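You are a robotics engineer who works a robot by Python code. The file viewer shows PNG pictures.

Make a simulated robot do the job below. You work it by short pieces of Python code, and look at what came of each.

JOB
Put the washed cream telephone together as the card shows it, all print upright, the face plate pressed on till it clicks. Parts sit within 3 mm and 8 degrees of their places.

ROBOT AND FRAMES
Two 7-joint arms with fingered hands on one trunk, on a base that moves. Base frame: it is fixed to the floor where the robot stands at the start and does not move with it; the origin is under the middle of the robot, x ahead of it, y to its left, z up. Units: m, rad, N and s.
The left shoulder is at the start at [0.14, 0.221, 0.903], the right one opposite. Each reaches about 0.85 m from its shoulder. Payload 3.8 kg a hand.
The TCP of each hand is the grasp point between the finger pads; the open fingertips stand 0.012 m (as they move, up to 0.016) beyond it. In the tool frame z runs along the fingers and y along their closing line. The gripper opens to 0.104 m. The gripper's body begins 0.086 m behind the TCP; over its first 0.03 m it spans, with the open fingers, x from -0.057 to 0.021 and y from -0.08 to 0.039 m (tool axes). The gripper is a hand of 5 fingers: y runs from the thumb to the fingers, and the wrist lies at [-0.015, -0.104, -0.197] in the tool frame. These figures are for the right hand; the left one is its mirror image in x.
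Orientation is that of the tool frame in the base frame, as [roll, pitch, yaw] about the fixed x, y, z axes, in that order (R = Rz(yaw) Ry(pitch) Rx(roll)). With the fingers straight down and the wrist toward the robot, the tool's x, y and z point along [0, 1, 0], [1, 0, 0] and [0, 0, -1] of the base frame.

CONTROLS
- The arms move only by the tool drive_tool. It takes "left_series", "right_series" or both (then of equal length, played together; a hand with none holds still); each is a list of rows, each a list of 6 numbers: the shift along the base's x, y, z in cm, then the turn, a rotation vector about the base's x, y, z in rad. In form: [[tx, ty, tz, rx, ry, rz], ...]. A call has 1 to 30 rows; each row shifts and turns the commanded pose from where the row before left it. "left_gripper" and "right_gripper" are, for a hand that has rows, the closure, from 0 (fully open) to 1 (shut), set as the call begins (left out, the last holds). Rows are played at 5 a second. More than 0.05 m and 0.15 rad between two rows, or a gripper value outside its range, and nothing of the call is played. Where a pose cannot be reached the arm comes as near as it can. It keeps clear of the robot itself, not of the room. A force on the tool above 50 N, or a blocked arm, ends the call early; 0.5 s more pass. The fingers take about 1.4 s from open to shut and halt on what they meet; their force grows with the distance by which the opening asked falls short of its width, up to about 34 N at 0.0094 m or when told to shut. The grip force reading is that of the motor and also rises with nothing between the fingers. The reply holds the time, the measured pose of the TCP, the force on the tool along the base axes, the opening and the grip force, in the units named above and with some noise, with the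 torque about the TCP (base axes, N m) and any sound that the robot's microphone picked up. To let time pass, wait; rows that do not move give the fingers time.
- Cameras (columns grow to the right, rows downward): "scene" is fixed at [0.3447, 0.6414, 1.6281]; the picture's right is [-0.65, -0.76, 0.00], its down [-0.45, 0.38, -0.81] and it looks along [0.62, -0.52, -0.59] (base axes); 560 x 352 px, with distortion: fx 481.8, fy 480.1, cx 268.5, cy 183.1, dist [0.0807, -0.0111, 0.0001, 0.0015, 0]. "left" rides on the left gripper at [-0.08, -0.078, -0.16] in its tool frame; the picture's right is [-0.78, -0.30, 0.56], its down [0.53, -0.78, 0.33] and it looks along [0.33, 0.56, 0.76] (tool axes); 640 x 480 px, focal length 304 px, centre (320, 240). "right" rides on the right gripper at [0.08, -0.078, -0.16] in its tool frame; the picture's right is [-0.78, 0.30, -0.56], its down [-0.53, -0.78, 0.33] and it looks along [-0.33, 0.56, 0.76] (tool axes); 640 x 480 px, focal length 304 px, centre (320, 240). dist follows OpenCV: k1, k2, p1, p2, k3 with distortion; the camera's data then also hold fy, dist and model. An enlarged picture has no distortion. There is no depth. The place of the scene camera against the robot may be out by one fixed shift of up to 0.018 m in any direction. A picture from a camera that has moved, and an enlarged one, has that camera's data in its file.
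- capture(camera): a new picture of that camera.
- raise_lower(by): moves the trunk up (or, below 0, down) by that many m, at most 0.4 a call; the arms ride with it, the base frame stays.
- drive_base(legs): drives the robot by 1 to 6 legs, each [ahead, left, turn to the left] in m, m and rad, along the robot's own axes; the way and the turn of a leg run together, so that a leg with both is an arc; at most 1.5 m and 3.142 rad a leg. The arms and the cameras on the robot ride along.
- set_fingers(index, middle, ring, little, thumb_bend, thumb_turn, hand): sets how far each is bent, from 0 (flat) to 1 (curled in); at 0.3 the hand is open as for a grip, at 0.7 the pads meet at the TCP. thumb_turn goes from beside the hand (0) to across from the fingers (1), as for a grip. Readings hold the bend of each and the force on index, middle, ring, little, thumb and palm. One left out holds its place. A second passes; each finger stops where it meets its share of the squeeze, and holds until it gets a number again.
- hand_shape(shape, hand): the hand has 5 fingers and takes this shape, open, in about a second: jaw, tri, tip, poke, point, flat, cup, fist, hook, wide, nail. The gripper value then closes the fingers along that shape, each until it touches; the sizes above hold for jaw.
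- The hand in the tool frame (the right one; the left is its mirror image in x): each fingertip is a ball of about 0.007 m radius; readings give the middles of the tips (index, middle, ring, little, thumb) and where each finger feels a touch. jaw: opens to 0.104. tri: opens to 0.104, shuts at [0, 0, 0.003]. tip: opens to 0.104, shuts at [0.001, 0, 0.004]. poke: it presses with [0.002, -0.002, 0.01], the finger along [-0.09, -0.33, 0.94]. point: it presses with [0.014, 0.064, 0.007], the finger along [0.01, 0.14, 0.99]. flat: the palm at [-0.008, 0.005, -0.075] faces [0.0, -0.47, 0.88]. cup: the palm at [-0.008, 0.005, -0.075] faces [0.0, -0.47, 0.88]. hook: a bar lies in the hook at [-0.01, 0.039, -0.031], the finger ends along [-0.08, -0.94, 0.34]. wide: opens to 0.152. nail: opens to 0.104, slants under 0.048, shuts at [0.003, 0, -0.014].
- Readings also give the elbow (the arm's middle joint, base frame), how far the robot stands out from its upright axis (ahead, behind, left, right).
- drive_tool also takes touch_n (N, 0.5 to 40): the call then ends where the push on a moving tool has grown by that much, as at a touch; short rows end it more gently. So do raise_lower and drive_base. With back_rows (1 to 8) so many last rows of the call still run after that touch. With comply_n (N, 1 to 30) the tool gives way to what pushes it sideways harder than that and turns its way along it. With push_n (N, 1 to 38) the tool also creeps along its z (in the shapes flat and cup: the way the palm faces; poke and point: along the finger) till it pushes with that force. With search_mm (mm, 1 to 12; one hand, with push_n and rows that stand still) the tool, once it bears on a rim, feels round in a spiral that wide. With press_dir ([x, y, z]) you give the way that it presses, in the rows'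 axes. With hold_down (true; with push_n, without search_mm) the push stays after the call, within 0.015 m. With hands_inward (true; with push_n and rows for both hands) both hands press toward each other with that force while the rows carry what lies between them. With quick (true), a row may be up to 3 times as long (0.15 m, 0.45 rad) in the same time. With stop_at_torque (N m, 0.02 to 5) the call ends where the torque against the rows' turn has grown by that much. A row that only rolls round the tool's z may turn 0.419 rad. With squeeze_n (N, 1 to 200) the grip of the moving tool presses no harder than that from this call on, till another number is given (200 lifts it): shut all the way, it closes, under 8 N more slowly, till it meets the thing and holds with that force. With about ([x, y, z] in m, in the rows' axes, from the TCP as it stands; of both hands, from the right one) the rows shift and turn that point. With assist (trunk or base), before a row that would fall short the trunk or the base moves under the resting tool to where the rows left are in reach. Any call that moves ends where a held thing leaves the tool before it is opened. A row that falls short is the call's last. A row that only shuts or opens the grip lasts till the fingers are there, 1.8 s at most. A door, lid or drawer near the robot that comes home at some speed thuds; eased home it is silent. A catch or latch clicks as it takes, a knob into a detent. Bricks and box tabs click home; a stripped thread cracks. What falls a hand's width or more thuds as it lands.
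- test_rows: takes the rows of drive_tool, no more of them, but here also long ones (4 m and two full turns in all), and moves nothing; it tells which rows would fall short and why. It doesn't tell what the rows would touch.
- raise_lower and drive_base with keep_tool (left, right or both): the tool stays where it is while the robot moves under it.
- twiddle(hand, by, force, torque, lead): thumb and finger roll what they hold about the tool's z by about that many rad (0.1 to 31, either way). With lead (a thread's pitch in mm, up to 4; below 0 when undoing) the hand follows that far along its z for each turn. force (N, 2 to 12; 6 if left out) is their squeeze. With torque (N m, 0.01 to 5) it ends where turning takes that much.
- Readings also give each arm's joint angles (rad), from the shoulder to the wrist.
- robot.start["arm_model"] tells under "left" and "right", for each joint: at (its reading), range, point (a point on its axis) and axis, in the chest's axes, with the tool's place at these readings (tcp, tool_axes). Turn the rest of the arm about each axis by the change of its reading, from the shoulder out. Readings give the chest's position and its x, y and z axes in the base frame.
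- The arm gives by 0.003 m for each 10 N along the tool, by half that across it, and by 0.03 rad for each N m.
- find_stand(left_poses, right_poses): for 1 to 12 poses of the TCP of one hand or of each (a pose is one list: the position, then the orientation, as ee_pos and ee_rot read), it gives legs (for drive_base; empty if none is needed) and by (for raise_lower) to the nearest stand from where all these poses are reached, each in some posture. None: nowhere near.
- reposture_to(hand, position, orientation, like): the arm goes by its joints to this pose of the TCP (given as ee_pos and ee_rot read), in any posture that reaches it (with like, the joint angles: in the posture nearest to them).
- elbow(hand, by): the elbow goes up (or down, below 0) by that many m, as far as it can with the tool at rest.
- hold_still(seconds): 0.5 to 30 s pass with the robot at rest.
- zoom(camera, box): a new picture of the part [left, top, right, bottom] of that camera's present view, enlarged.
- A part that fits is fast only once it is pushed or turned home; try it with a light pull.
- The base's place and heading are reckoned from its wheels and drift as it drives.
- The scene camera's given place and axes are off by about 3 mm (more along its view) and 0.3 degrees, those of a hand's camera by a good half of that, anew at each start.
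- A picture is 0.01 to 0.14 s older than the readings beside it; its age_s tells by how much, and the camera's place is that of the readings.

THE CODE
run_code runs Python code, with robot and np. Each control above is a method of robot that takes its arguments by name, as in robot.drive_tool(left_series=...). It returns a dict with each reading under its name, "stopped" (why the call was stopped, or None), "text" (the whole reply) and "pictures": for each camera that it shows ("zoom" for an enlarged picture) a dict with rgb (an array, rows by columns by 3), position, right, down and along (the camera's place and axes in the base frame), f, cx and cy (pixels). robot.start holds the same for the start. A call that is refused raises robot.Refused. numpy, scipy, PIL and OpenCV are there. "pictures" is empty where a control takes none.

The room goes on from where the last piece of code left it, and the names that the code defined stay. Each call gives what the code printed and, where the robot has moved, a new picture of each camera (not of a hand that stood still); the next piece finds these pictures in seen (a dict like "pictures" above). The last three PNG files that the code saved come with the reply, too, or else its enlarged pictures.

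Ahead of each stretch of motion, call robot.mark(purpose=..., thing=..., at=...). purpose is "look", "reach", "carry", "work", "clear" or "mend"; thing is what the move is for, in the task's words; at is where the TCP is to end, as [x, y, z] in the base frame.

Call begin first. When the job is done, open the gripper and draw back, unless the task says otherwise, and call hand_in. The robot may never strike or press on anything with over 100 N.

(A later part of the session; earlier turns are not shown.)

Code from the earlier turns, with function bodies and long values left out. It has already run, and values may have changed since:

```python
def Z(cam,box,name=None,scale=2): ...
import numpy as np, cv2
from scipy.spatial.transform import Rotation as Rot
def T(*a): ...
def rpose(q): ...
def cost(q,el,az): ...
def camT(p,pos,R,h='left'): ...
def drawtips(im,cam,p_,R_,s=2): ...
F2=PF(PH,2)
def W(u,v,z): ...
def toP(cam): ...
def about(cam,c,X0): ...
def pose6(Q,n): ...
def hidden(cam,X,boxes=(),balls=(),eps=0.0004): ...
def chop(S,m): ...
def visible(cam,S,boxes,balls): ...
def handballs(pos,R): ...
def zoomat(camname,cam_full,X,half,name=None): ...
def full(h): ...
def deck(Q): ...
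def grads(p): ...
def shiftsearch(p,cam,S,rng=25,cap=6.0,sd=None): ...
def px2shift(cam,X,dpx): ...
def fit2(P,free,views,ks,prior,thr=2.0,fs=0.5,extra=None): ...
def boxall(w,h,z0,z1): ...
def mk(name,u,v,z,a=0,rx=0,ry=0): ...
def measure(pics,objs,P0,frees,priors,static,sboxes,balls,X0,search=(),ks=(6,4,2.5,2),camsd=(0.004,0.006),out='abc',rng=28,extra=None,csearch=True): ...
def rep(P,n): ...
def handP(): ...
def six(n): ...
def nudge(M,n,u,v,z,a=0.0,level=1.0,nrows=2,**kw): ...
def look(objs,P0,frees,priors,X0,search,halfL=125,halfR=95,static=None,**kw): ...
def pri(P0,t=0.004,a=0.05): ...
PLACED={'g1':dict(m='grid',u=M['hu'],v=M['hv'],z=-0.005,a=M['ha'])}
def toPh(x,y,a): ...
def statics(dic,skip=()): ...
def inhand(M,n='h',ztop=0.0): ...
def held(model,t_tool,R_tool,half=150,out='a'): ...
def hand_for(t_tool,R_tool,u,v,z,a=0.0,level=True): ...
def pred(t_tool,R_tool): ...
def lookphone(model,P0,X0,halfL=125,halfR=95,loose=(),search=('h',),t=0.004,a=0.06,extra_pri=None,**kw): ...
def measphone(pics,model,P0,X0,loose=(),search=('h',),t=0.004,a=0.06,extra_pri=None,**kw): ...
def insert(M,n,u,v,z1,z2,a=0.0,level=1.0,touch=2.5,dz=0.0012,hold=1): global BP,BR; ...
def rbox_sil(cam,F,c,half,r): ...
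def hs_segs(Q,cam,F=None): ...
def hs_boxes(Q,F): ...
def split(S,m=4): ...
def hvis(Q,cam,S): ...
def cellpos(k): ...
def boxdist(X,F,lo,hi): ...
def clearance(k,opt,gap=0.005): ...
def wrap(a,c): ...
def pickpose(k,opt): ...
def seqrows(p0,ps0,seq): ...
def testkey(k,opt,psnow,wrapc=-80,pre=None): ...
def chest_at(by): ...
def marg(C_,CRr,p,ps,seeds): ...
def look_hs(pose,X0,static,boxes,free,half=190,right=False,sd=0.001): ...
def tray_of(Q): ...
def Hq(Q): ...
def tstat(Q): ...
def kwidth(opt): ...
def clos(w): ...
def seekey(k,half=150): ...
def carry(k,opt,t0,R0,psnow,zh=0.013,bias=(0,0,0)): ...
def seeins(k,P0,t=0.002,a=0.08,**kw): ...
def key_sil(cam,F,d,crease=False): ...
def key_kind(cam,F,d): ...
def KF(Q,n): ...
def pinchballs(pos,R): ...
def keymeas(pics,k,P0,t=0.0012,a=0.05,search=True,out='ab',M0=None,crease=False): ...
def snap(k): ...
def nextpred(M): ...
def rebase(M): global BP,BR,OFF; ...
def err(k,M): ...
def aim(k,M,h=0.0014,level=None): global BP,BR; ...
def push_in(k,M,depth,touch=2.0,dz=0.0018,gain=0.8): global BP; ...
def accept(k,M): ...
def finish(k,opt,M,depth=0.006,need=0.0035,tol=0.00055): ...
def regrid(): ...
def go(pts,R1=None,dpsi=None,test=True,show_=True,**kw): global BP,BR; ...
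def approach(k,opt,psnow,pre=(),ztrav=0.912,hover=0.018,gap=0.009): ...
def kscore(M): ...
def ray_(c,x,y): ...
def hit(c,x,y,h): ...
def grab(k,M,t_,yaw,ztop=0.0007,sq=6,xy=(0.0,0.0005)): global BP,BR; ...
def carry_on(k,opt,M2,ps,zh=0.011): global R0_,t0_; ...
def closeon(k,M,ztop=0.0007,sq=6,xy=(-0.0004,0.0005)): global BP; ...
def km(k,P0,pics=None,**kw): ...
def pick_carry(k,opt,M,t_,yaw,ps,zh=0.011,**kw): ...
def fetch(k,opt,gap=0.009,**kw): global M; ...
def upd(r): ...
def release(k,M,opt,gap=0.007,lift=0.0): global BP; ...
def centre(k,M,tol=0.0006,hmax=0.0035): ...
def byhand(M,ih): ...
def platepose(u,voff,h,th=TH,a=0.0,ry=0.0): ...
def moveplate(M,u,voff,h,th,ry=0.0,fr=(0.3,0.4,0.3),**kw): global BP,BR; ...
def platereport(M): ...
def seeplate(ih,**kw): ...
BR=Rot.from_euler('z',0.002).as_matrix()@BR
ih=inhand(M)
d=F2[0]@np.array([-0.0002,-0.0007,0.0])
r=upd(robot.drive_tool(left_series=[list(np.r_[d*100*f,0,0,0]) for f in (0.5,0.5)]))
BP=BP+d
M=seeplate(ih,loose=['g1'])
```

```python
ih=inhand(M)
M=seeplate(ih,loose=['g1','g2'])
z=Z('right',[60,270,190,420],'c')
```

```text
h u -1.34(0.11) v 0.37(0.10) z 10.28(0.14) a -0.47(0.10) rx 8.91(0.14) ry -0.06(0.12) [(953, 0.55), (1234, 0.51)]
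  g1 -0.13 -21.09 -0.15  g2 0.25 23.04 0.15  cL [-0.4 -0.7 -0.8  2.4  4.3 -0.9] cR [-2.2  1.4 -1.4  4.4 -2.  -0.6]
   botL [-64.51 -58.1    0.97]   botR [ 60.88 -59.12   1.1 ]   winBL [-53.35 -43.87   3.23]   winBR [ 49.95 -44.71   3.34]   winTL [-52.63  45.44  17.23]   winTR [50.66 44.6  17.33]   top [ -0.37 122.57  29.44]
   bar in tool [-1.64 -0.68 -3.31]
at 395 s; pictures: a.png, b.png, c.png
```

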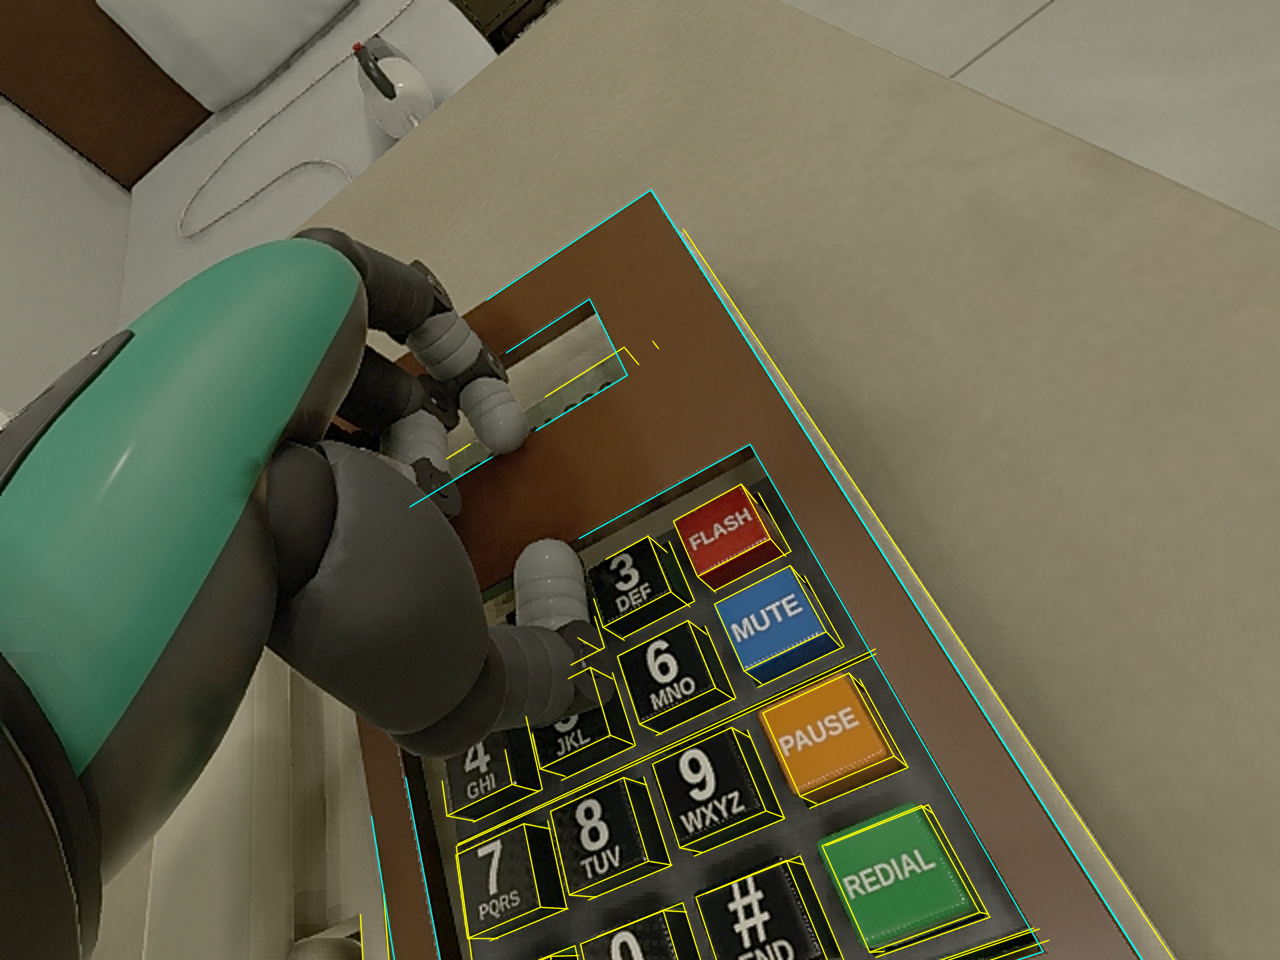

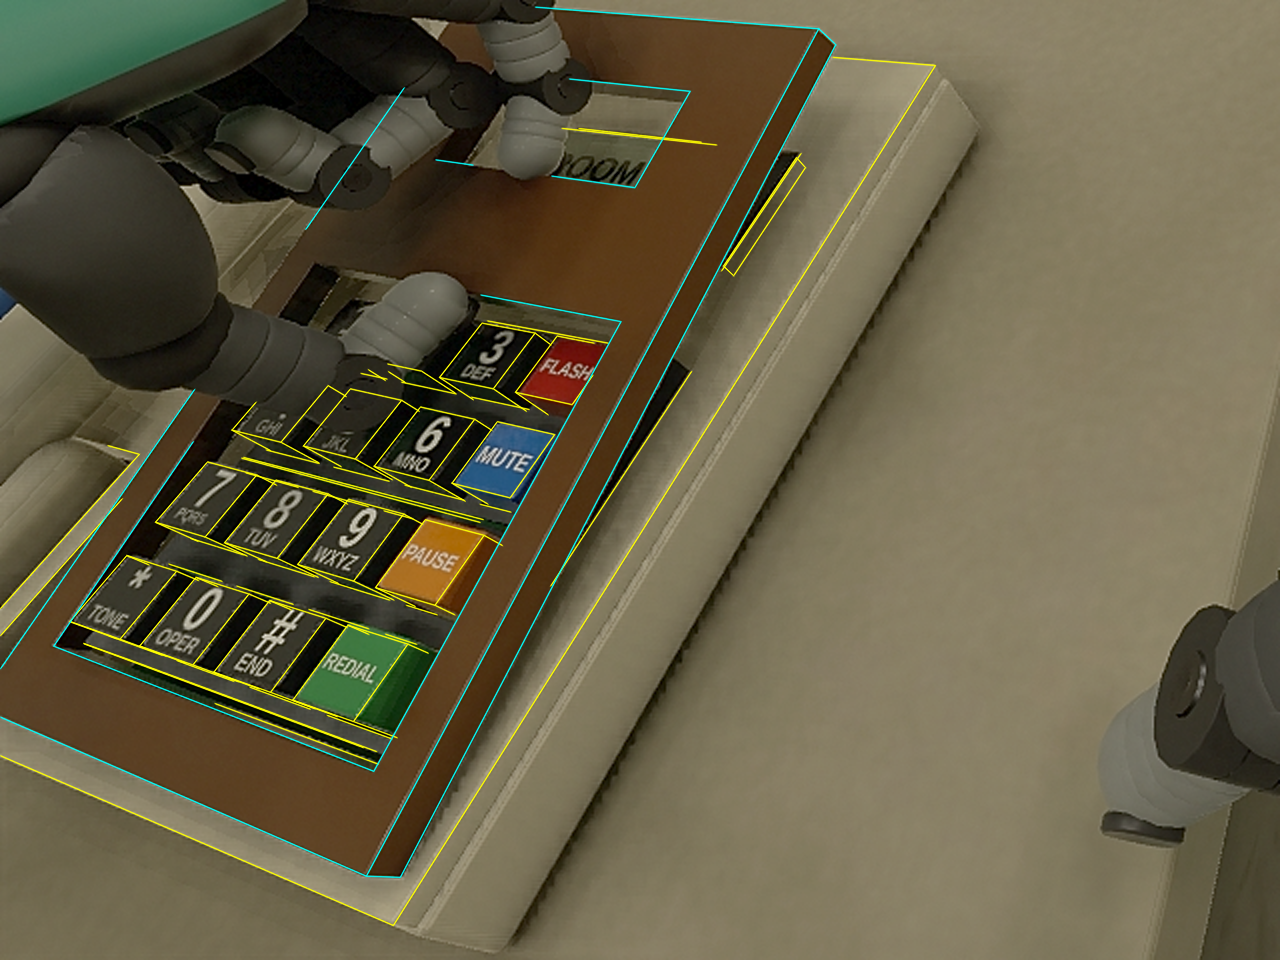

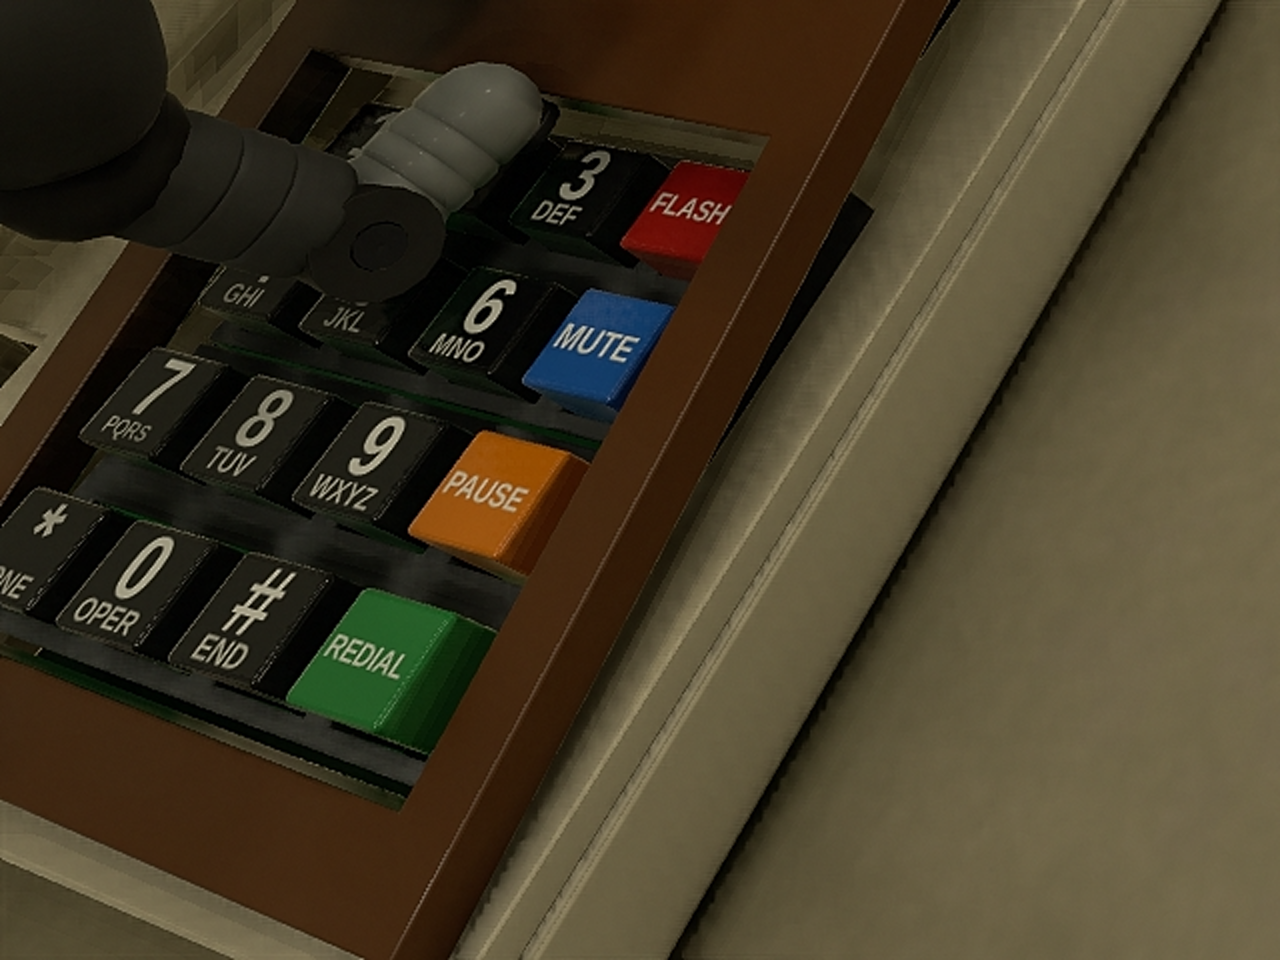

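```python
ih=inhand(M);d=F2[0]@np.array([0.0007,-0.0002,0.0])
r=upd(robot.drive_tool(left_series=[list(np.r_[d*100*f,0,0,0.002*f]) for f in (0.6,0.4,0)]));BP=BP+d;BR=Rot.from_euler('z',0.002).as_matrix()@BR;print(r['time'],r['stopped'],r['left_wrist_force'],r.get('left_touch'))
M=seeplate(ih,loose=['g1'])
```

```text
395.5 None [-0.8, 0.3, 0.1] [[0.001, 0.0146, -0.0095], None, None, None, [0.0012, -0.0163, -0.0076]]
h u -0.62(0.11) v -0.12(0.10) z 11.10(0.14) a -0.99(0.10) rx 9.15(0.14) ry -0.10(0.12) [(932, 0.62), (1200, 0.49)]
  g1 -0.02 -21.49 -0.23  cL [ 0.5 -1.4  0.4  1.5  1.3 -1.7] cR [-1.5  1.  -0.8  3.2 -3.5  1.2]
   botL [-64.31 -57.97   1.5 ]   botR [ 61.07 -60.14   1.71]   winBL [-53.02 -43.85   3.82]   winBR [ 50.26 -45.63   4.  ]   winTL [-51.51  45.39  18.19]   winTR [51.78 43.61 18.37]   top [  1.45 121.99  30.76]
   bar in tool [-1.29 -0.36 -3.19]
at 396 s; pictures: scene, c.png, a.png, b.png
```

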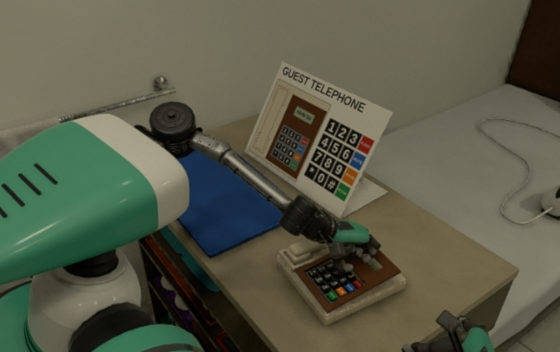

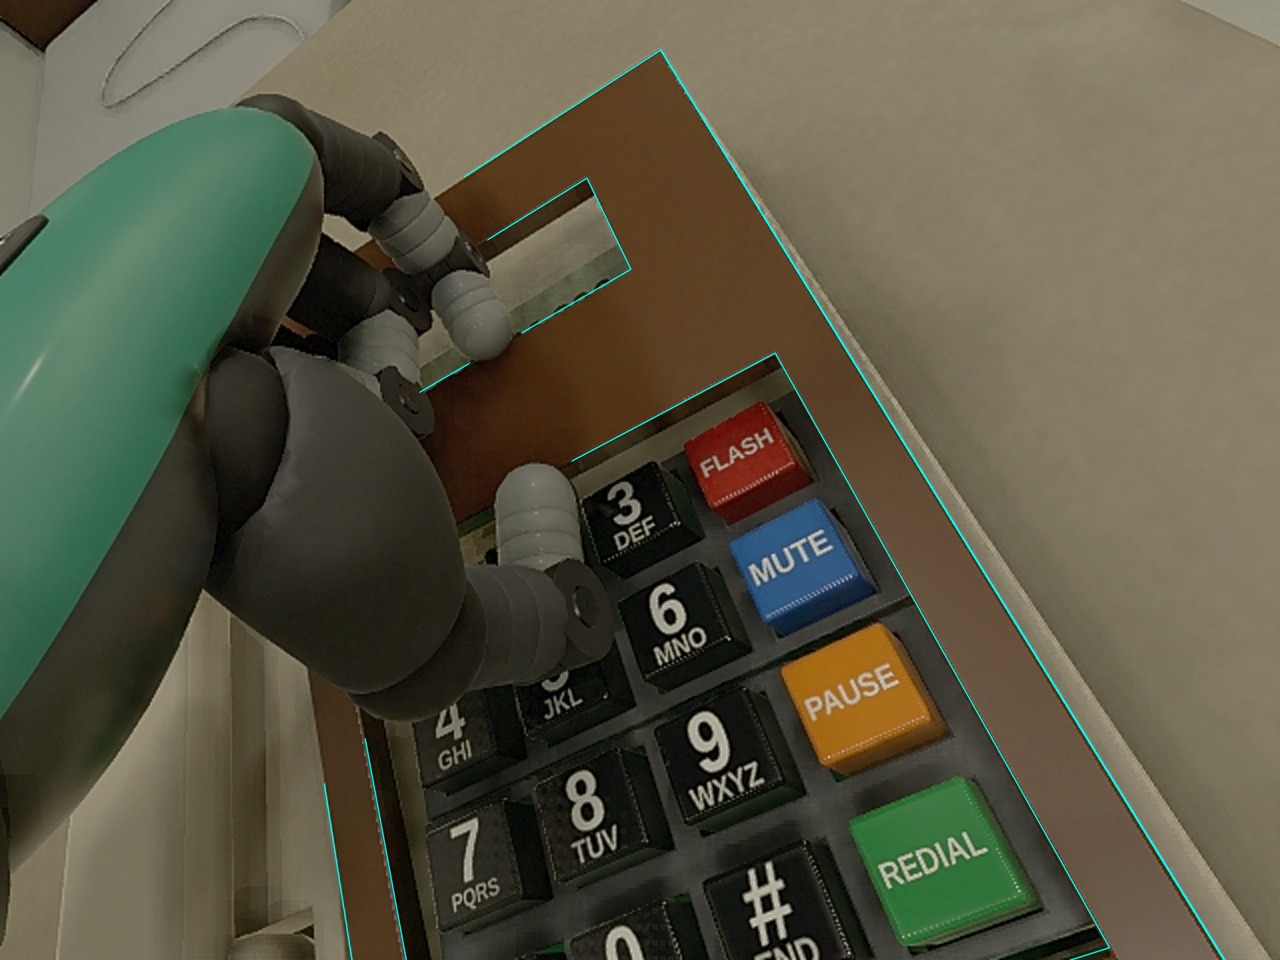

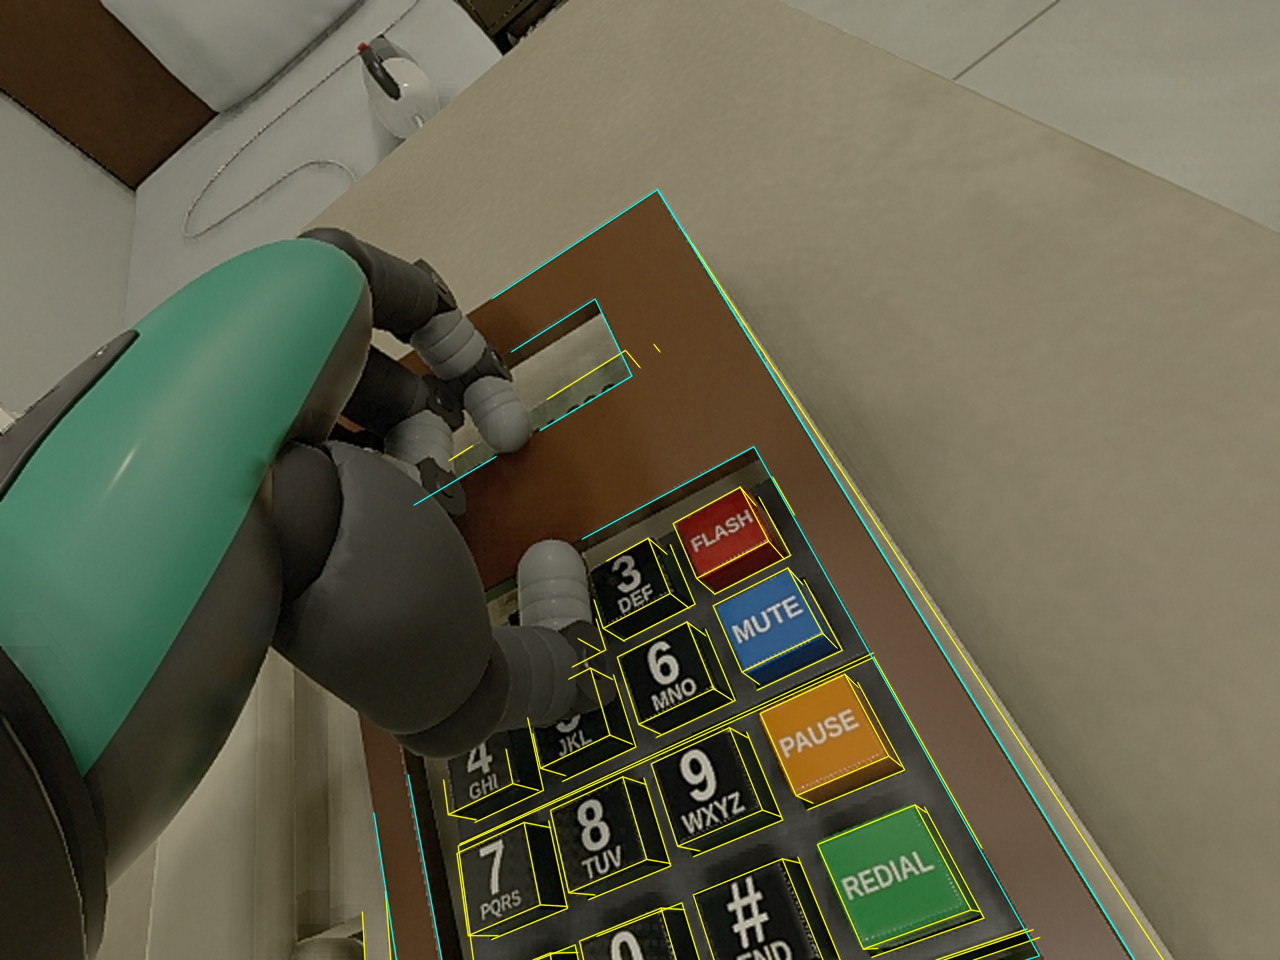

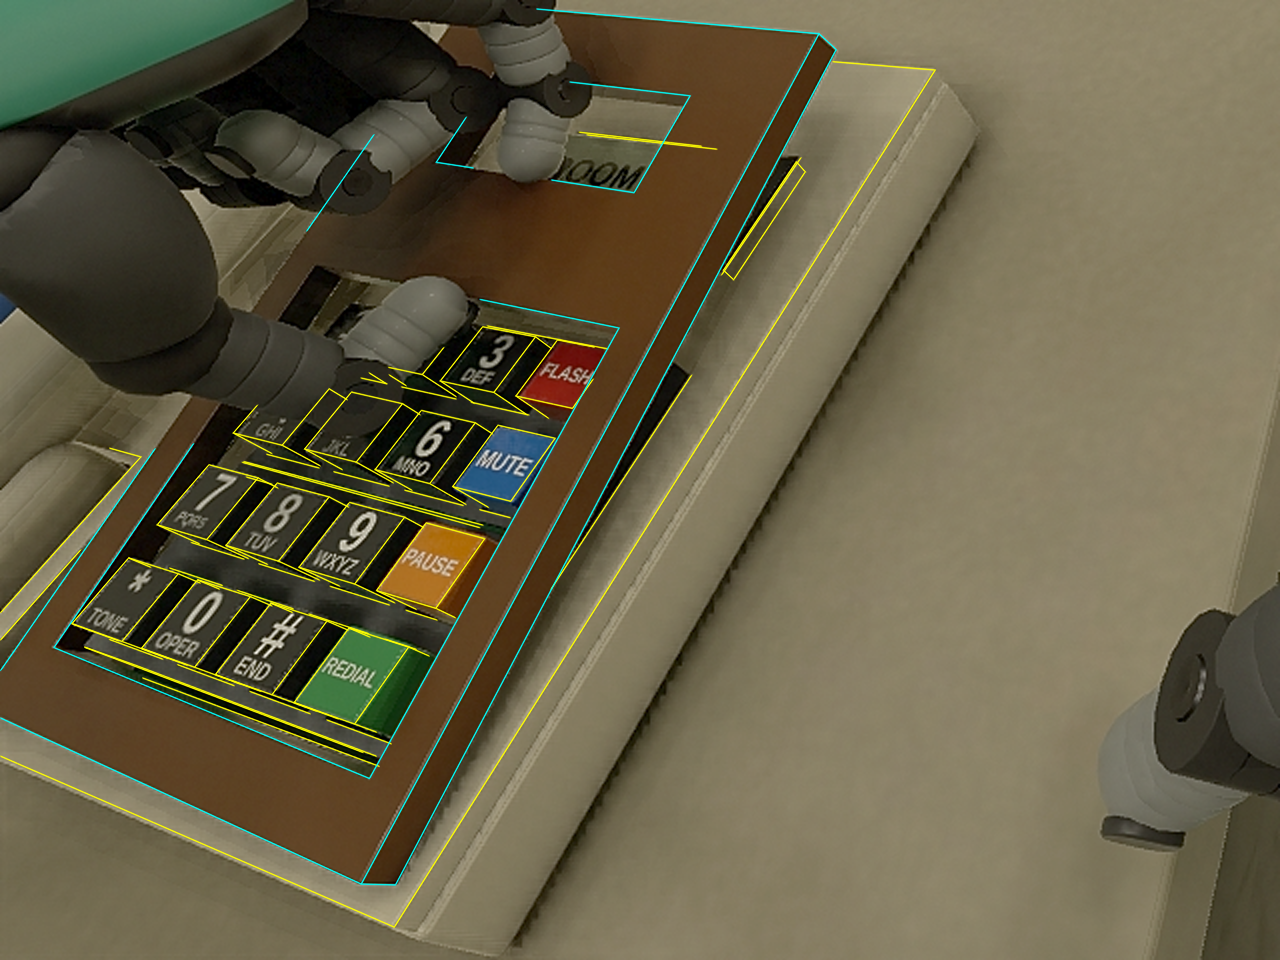

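```python
ih=inhand(M);d=F2[0]@np.array([-0.0001,0.0,0.0006]);yw=np.radians(0.7)
r=upd(robot.drive_tool(left_series=[list(np.r_[d*100*f,0,0,yw*f]) for f in (0.6,0.4,0)]));BP=BP+d;BR=Rot.from_euler('z',yw).as_matrix()@BR;print(r['time'],r['stopped'],r['left_wrist_force'],r.get('left_touch'))
M=seeplate(ih,loose=['g1'])
```

```text
396.5 None [0.3, -0.2, -1.1] [[0.0011, 0.015, -0.0085], None, None, None, [0.0012, -0.0161, -0.0079]]
h u -1.11(0.12) v -0.36(0.10) z 10.92(0.14) a -0.69(0.11) rx 9.20(0.14) ry -0.08(0.12) [(917, 0.58), (1213, 0.5)]
  g1 -0.12 -21.42 -0.14  cL [-0.2 -1.5 -0.4  0.3  5.4 -1. ] cR [-1.9  1.3 -1.3  2.8 -2.6  1.3]
   botL [-64.5  -58.53   1.28]   botR [ 60.89 -60.05   1.46]   winBL [-53.28 -44.35   3.62]   winBR [ 50.01 -45.6    3.77]   winTL [-52.23  44.88  18.07]   winTR [51.07 43.63 18.22]   top [  0.34 121.74  30.7 ]
   bar in tool [-1.24 -0.48 -3.4 ]
at 396 s; pictures: scene, c.png, a.png, b.png
```

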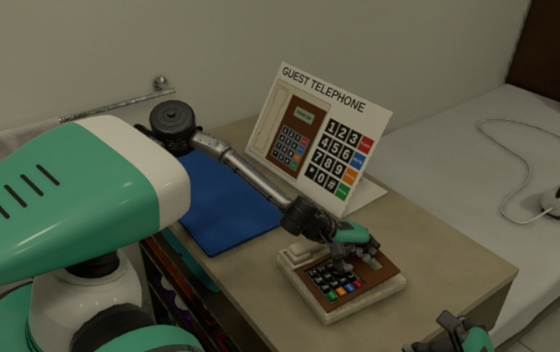

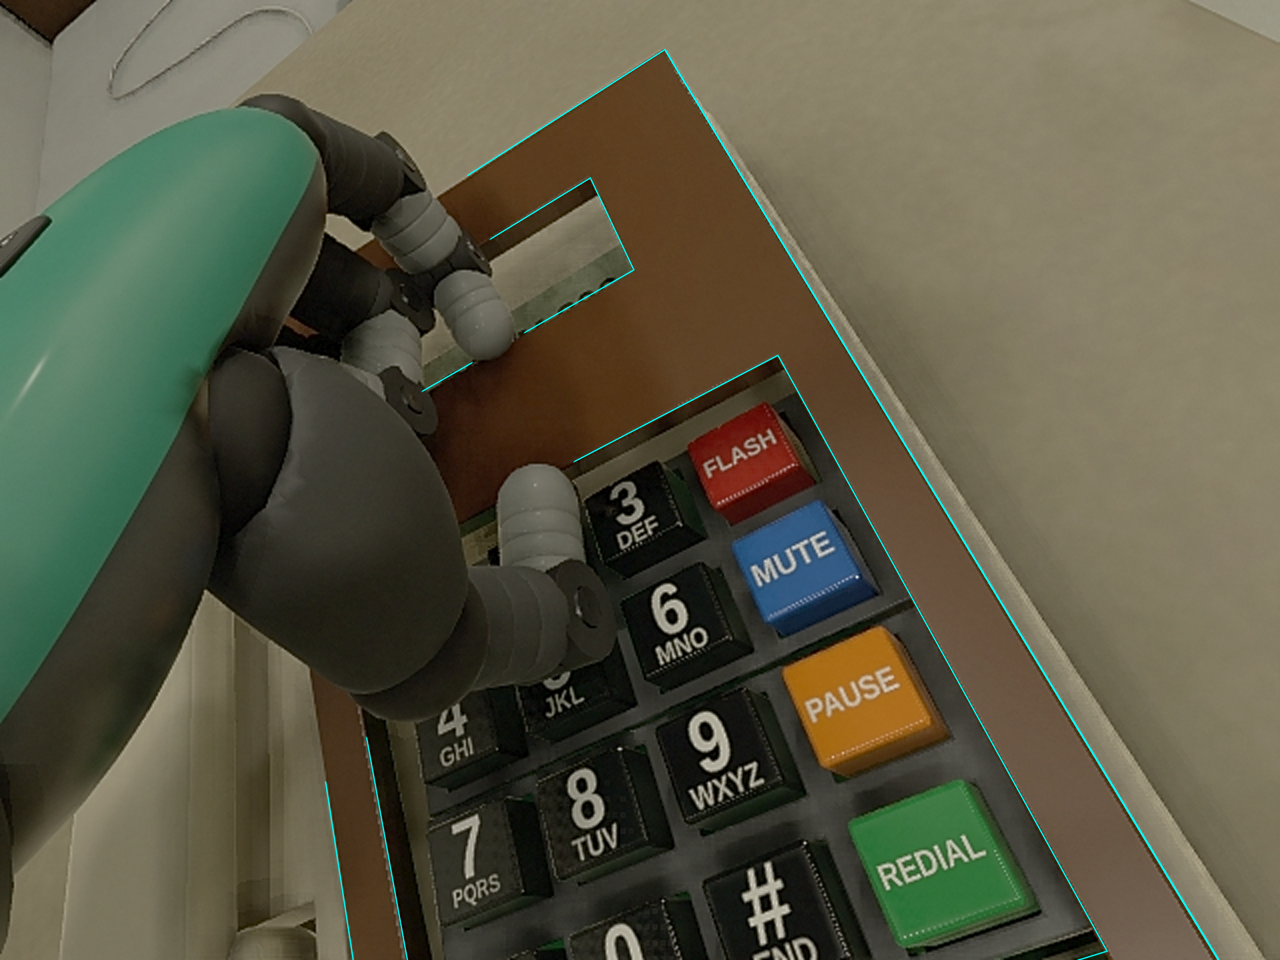

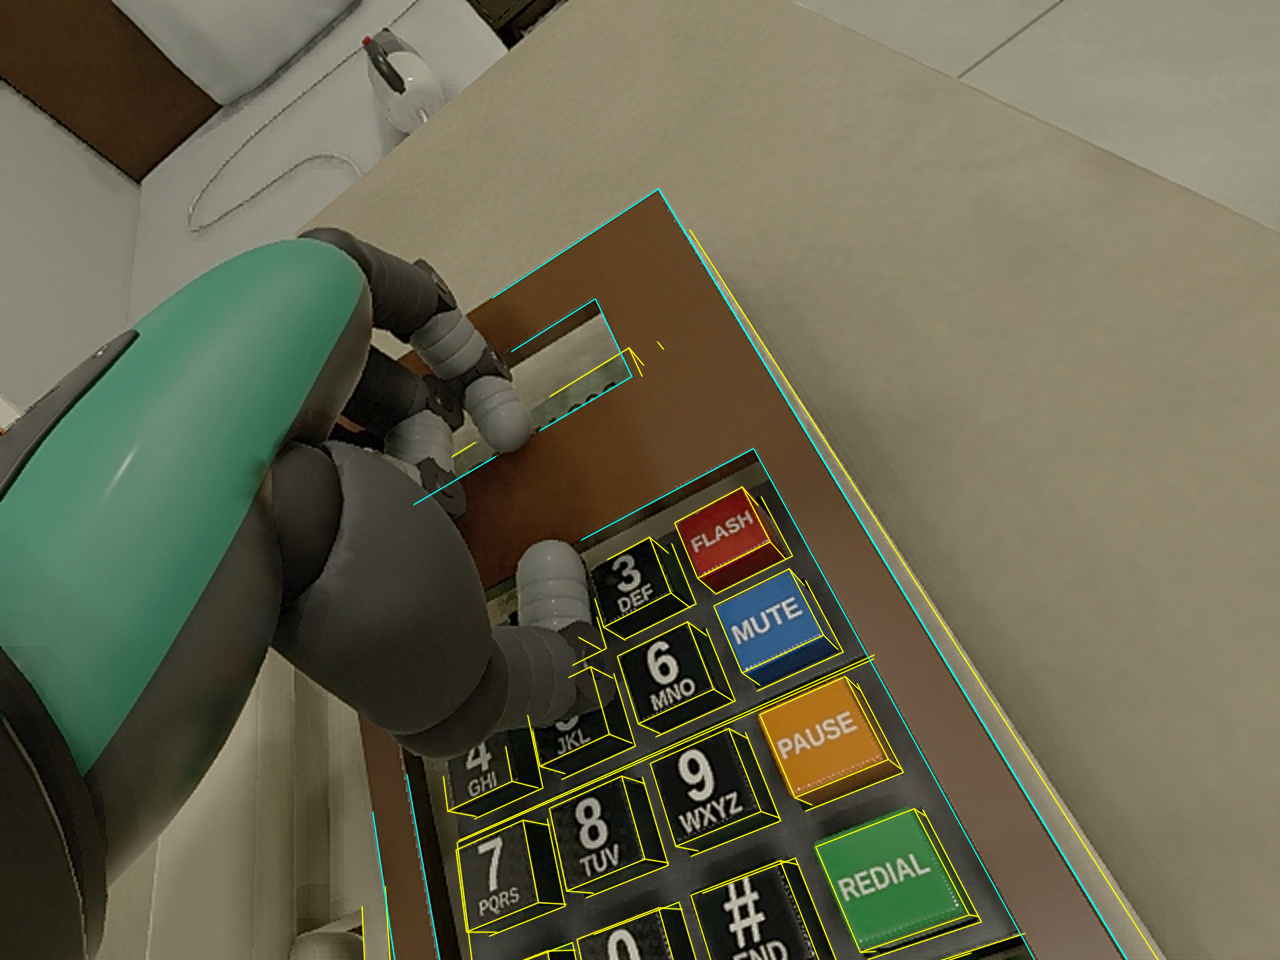

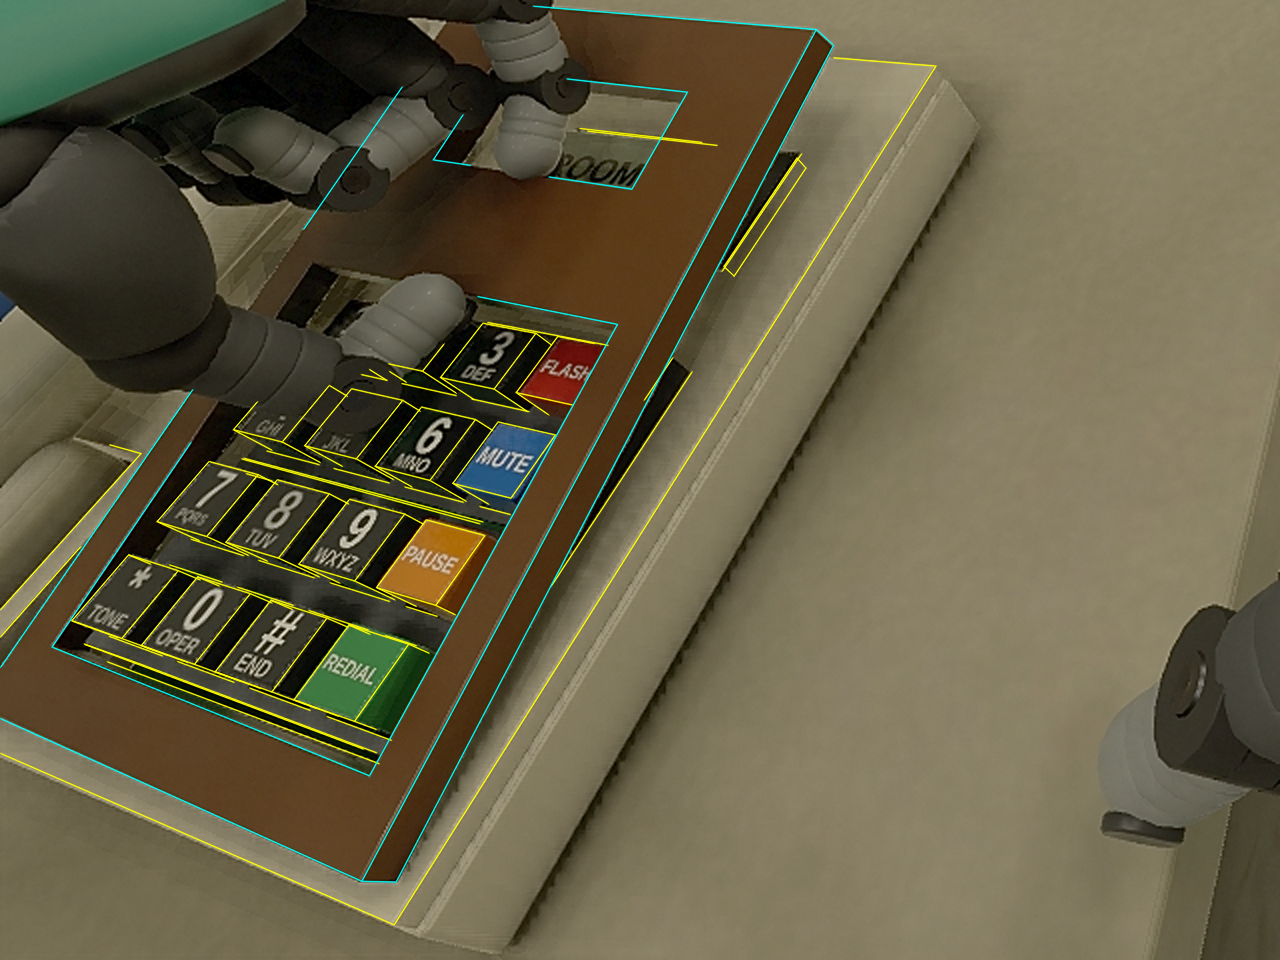

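```python
ih=inhand(M);d=F2[0]@np.array([0.0002,0.0002,0.0017])
r=upd(robot.drive_tool(left_series=[list(np.r_[d*100*f,0,0,0]) for f in (0.6,0.4,0)]));BP=BP+d;print(r['time'],r['stopped'],r['left_wrist_force'],r.get('left_touch'))
M=seeplate(ih,loose=['g1'])
```

```text
397.1 None [-1.3, 0.7, -0.6] [[0.0009, 0.0154, -0.0099], None, None, None, [0.0005, -0.016, -0.0077]]
h u -1.25(0.12) v -0.86(0.09) z 11.80(0.14) a -0.47(0.10) rx 10.02(0.14) ry -0.09(0.12) [(909, 0.56), (1216, 0.49)]
  g1 -0.08 -21.53 -0.22  cL [-0.7 -2.3 -0.4  1.7  4.6 -0.7] cR [-1.8  1.1 -1.1  2.9 -2.7  1.7]
   botL [-64.41 -59.13   1.31]   botR [ 60.98 -60.16   1.51]   winBL [-53.25 -44.94   3.85]   winBR [ 50.05 -45.79   4.02]   winTL [-52.54  44.08  19.58]   winTR [50.76 43.22 19.75]   top [ -0.28 120.95  33.32]
   bar in tool [-1.25 -0.49 -3.34]
at 397 s; pictures: scene, c.png, a.png, b.png
```

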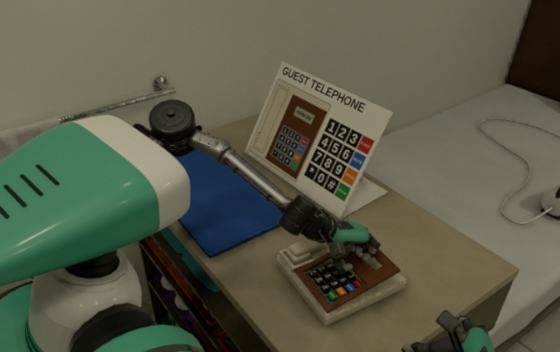

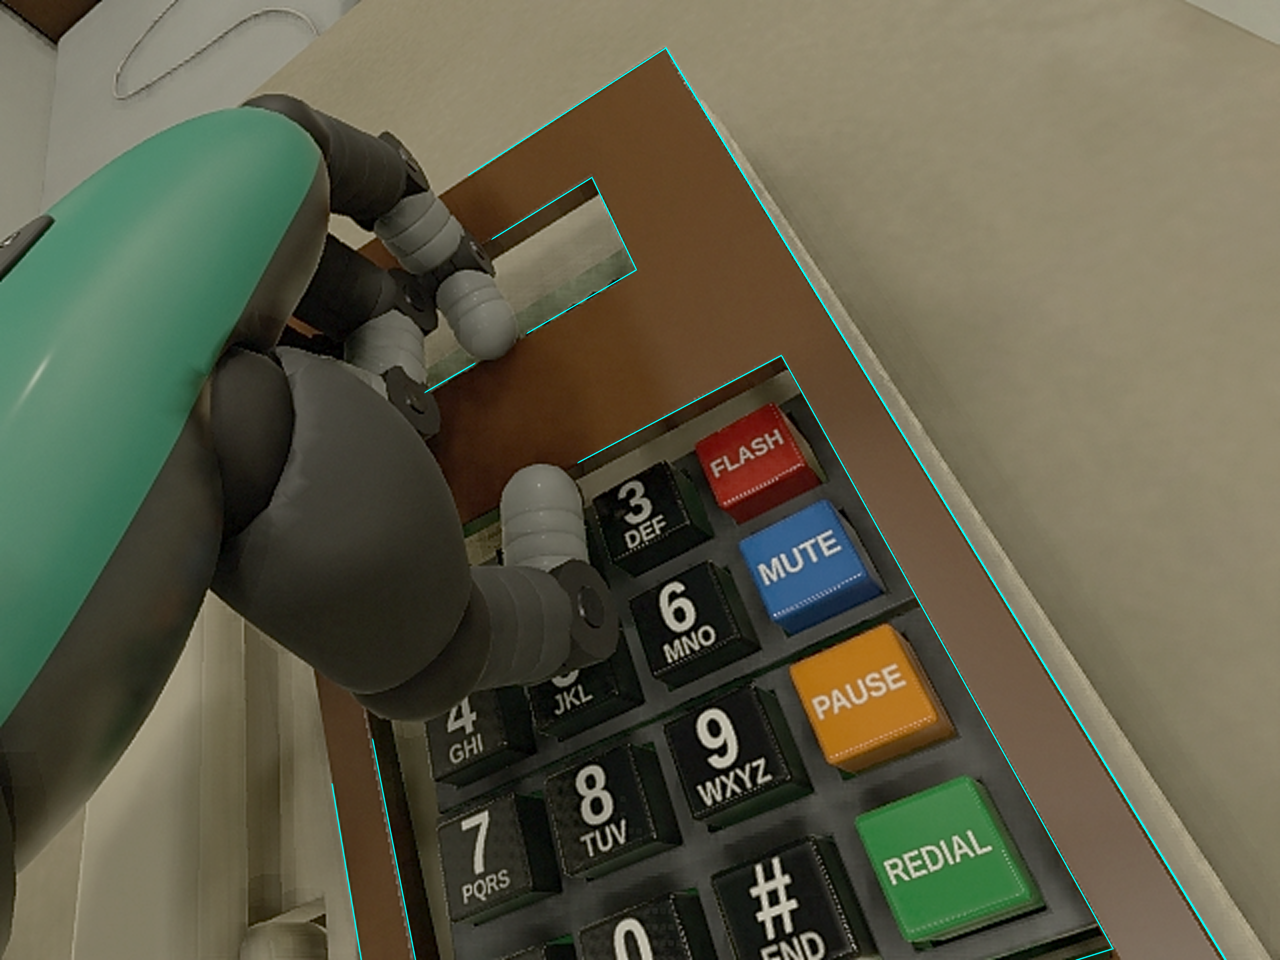

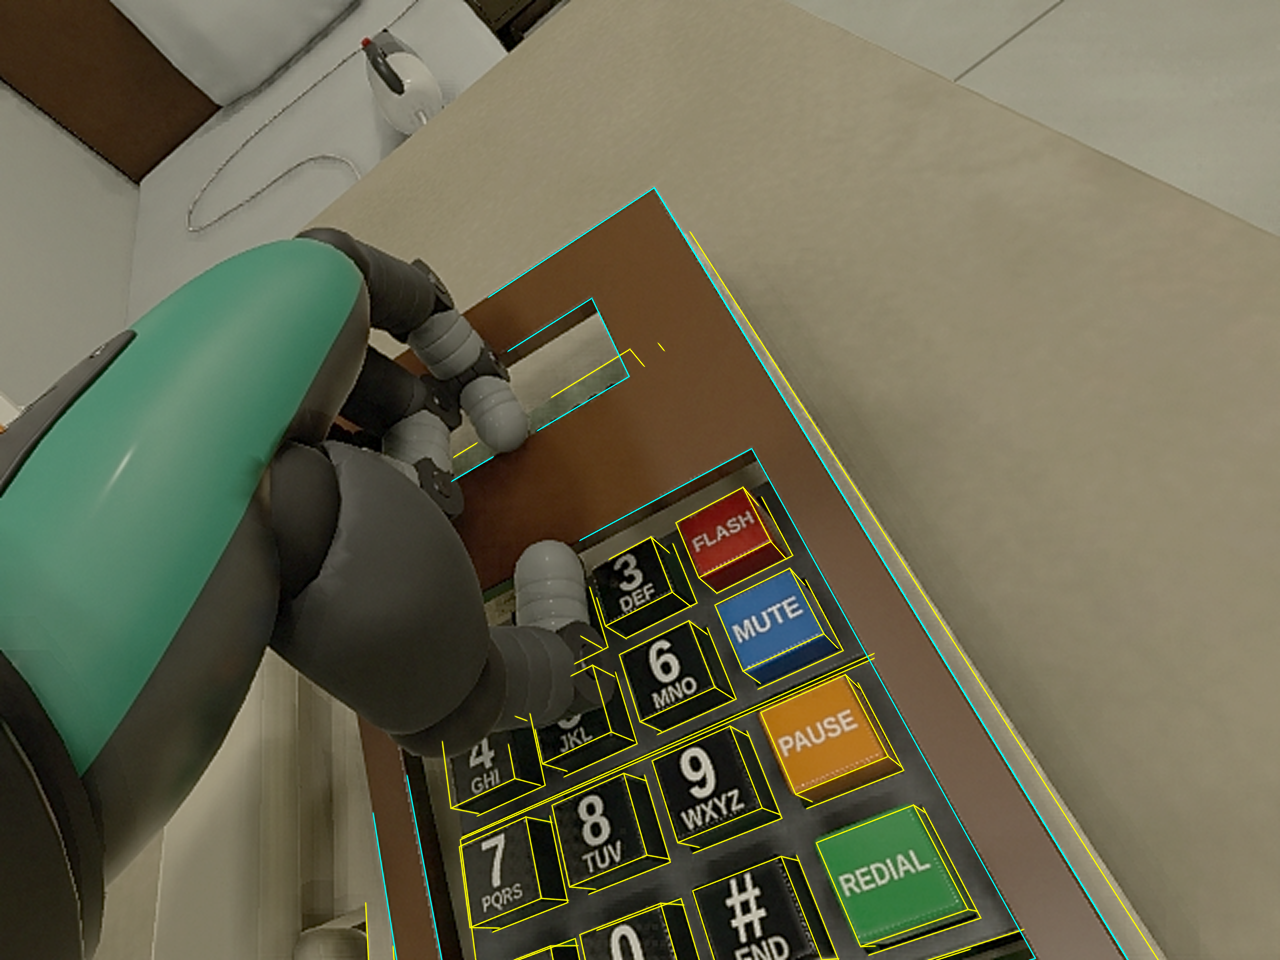

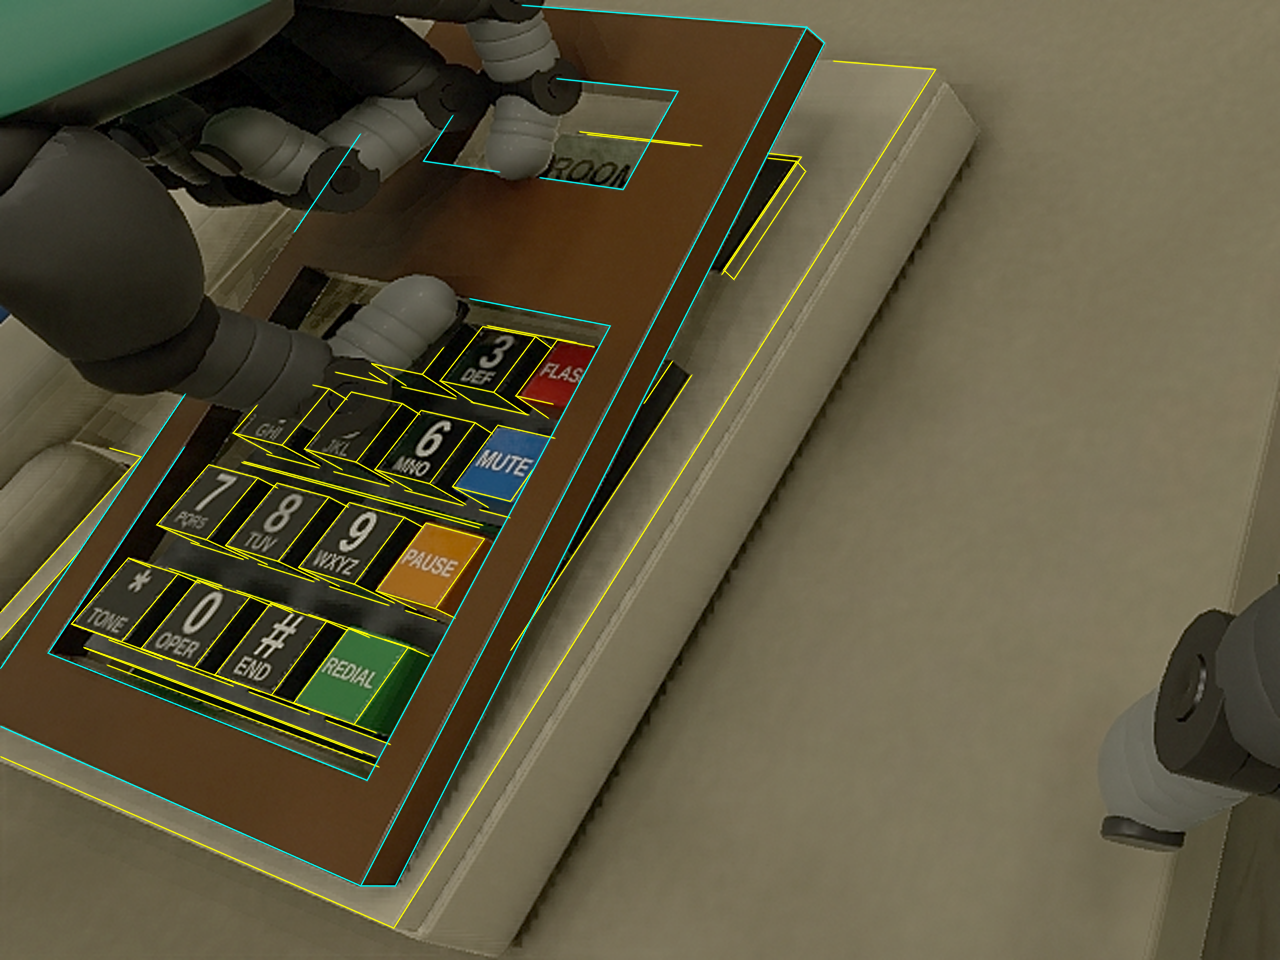

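```python
ih=inhand(M);d=F2[0]@np.array([0.0006,0.0006,0.0]);w=F2[0]@np.radians([-1.8,0,0.6])
rows=[list(np.r_[d*100*a,w*b]) for a,b in ((0,0.6),(0.6,0.4),(0.4,0),(0,0))]
r=upd(robot.drive_tool(left_series=rows));BP=BP+d;BR=Rot.from_rotvec(w).as_matrix()@BR;print(r['time'],r['stopped'],r['left_wrist_force'],r.get('left_touch'))
M=seeplate(ih,loose=['g1'])
```

```text
398.0 None [0.3, 0.8, -0.7] [[0.0017, 0.015, -0.0088], None, None, None, [0.0015, -0.0166, -0.0074]]
h u -1.25(0.12) v -0.67(0.09) z 12.61(0.14) a -0.26(0.10) rx 8.96(0.14) ry 1.62(0.13) [(953, 0.62), (1235, 0.53)]
  g1 -0.31 -21.02 0.20  cL [-0.7 -2.6 -0.8  3.5  5.5  4.7] cR [-1.8  1.2 -1.2  2.9 -2.7  0.8]
   botL [-64.45 -59.36   5.09]   botR [ 60.9  -59.92   1.55]   winBL [-53.28 -45.09   7.03]   winBR [ 49.98 -45.55   4.12]   winTL [-52.48  44.21  21.1 ]   winTR [50.77 43.75 18.19]   top [ -0.16 121.52  31.86]
   bar in tool [-0.95 -0.6  -3.3 ]
at 398 s; pictures: scene, c.png, a.png, b.png
```

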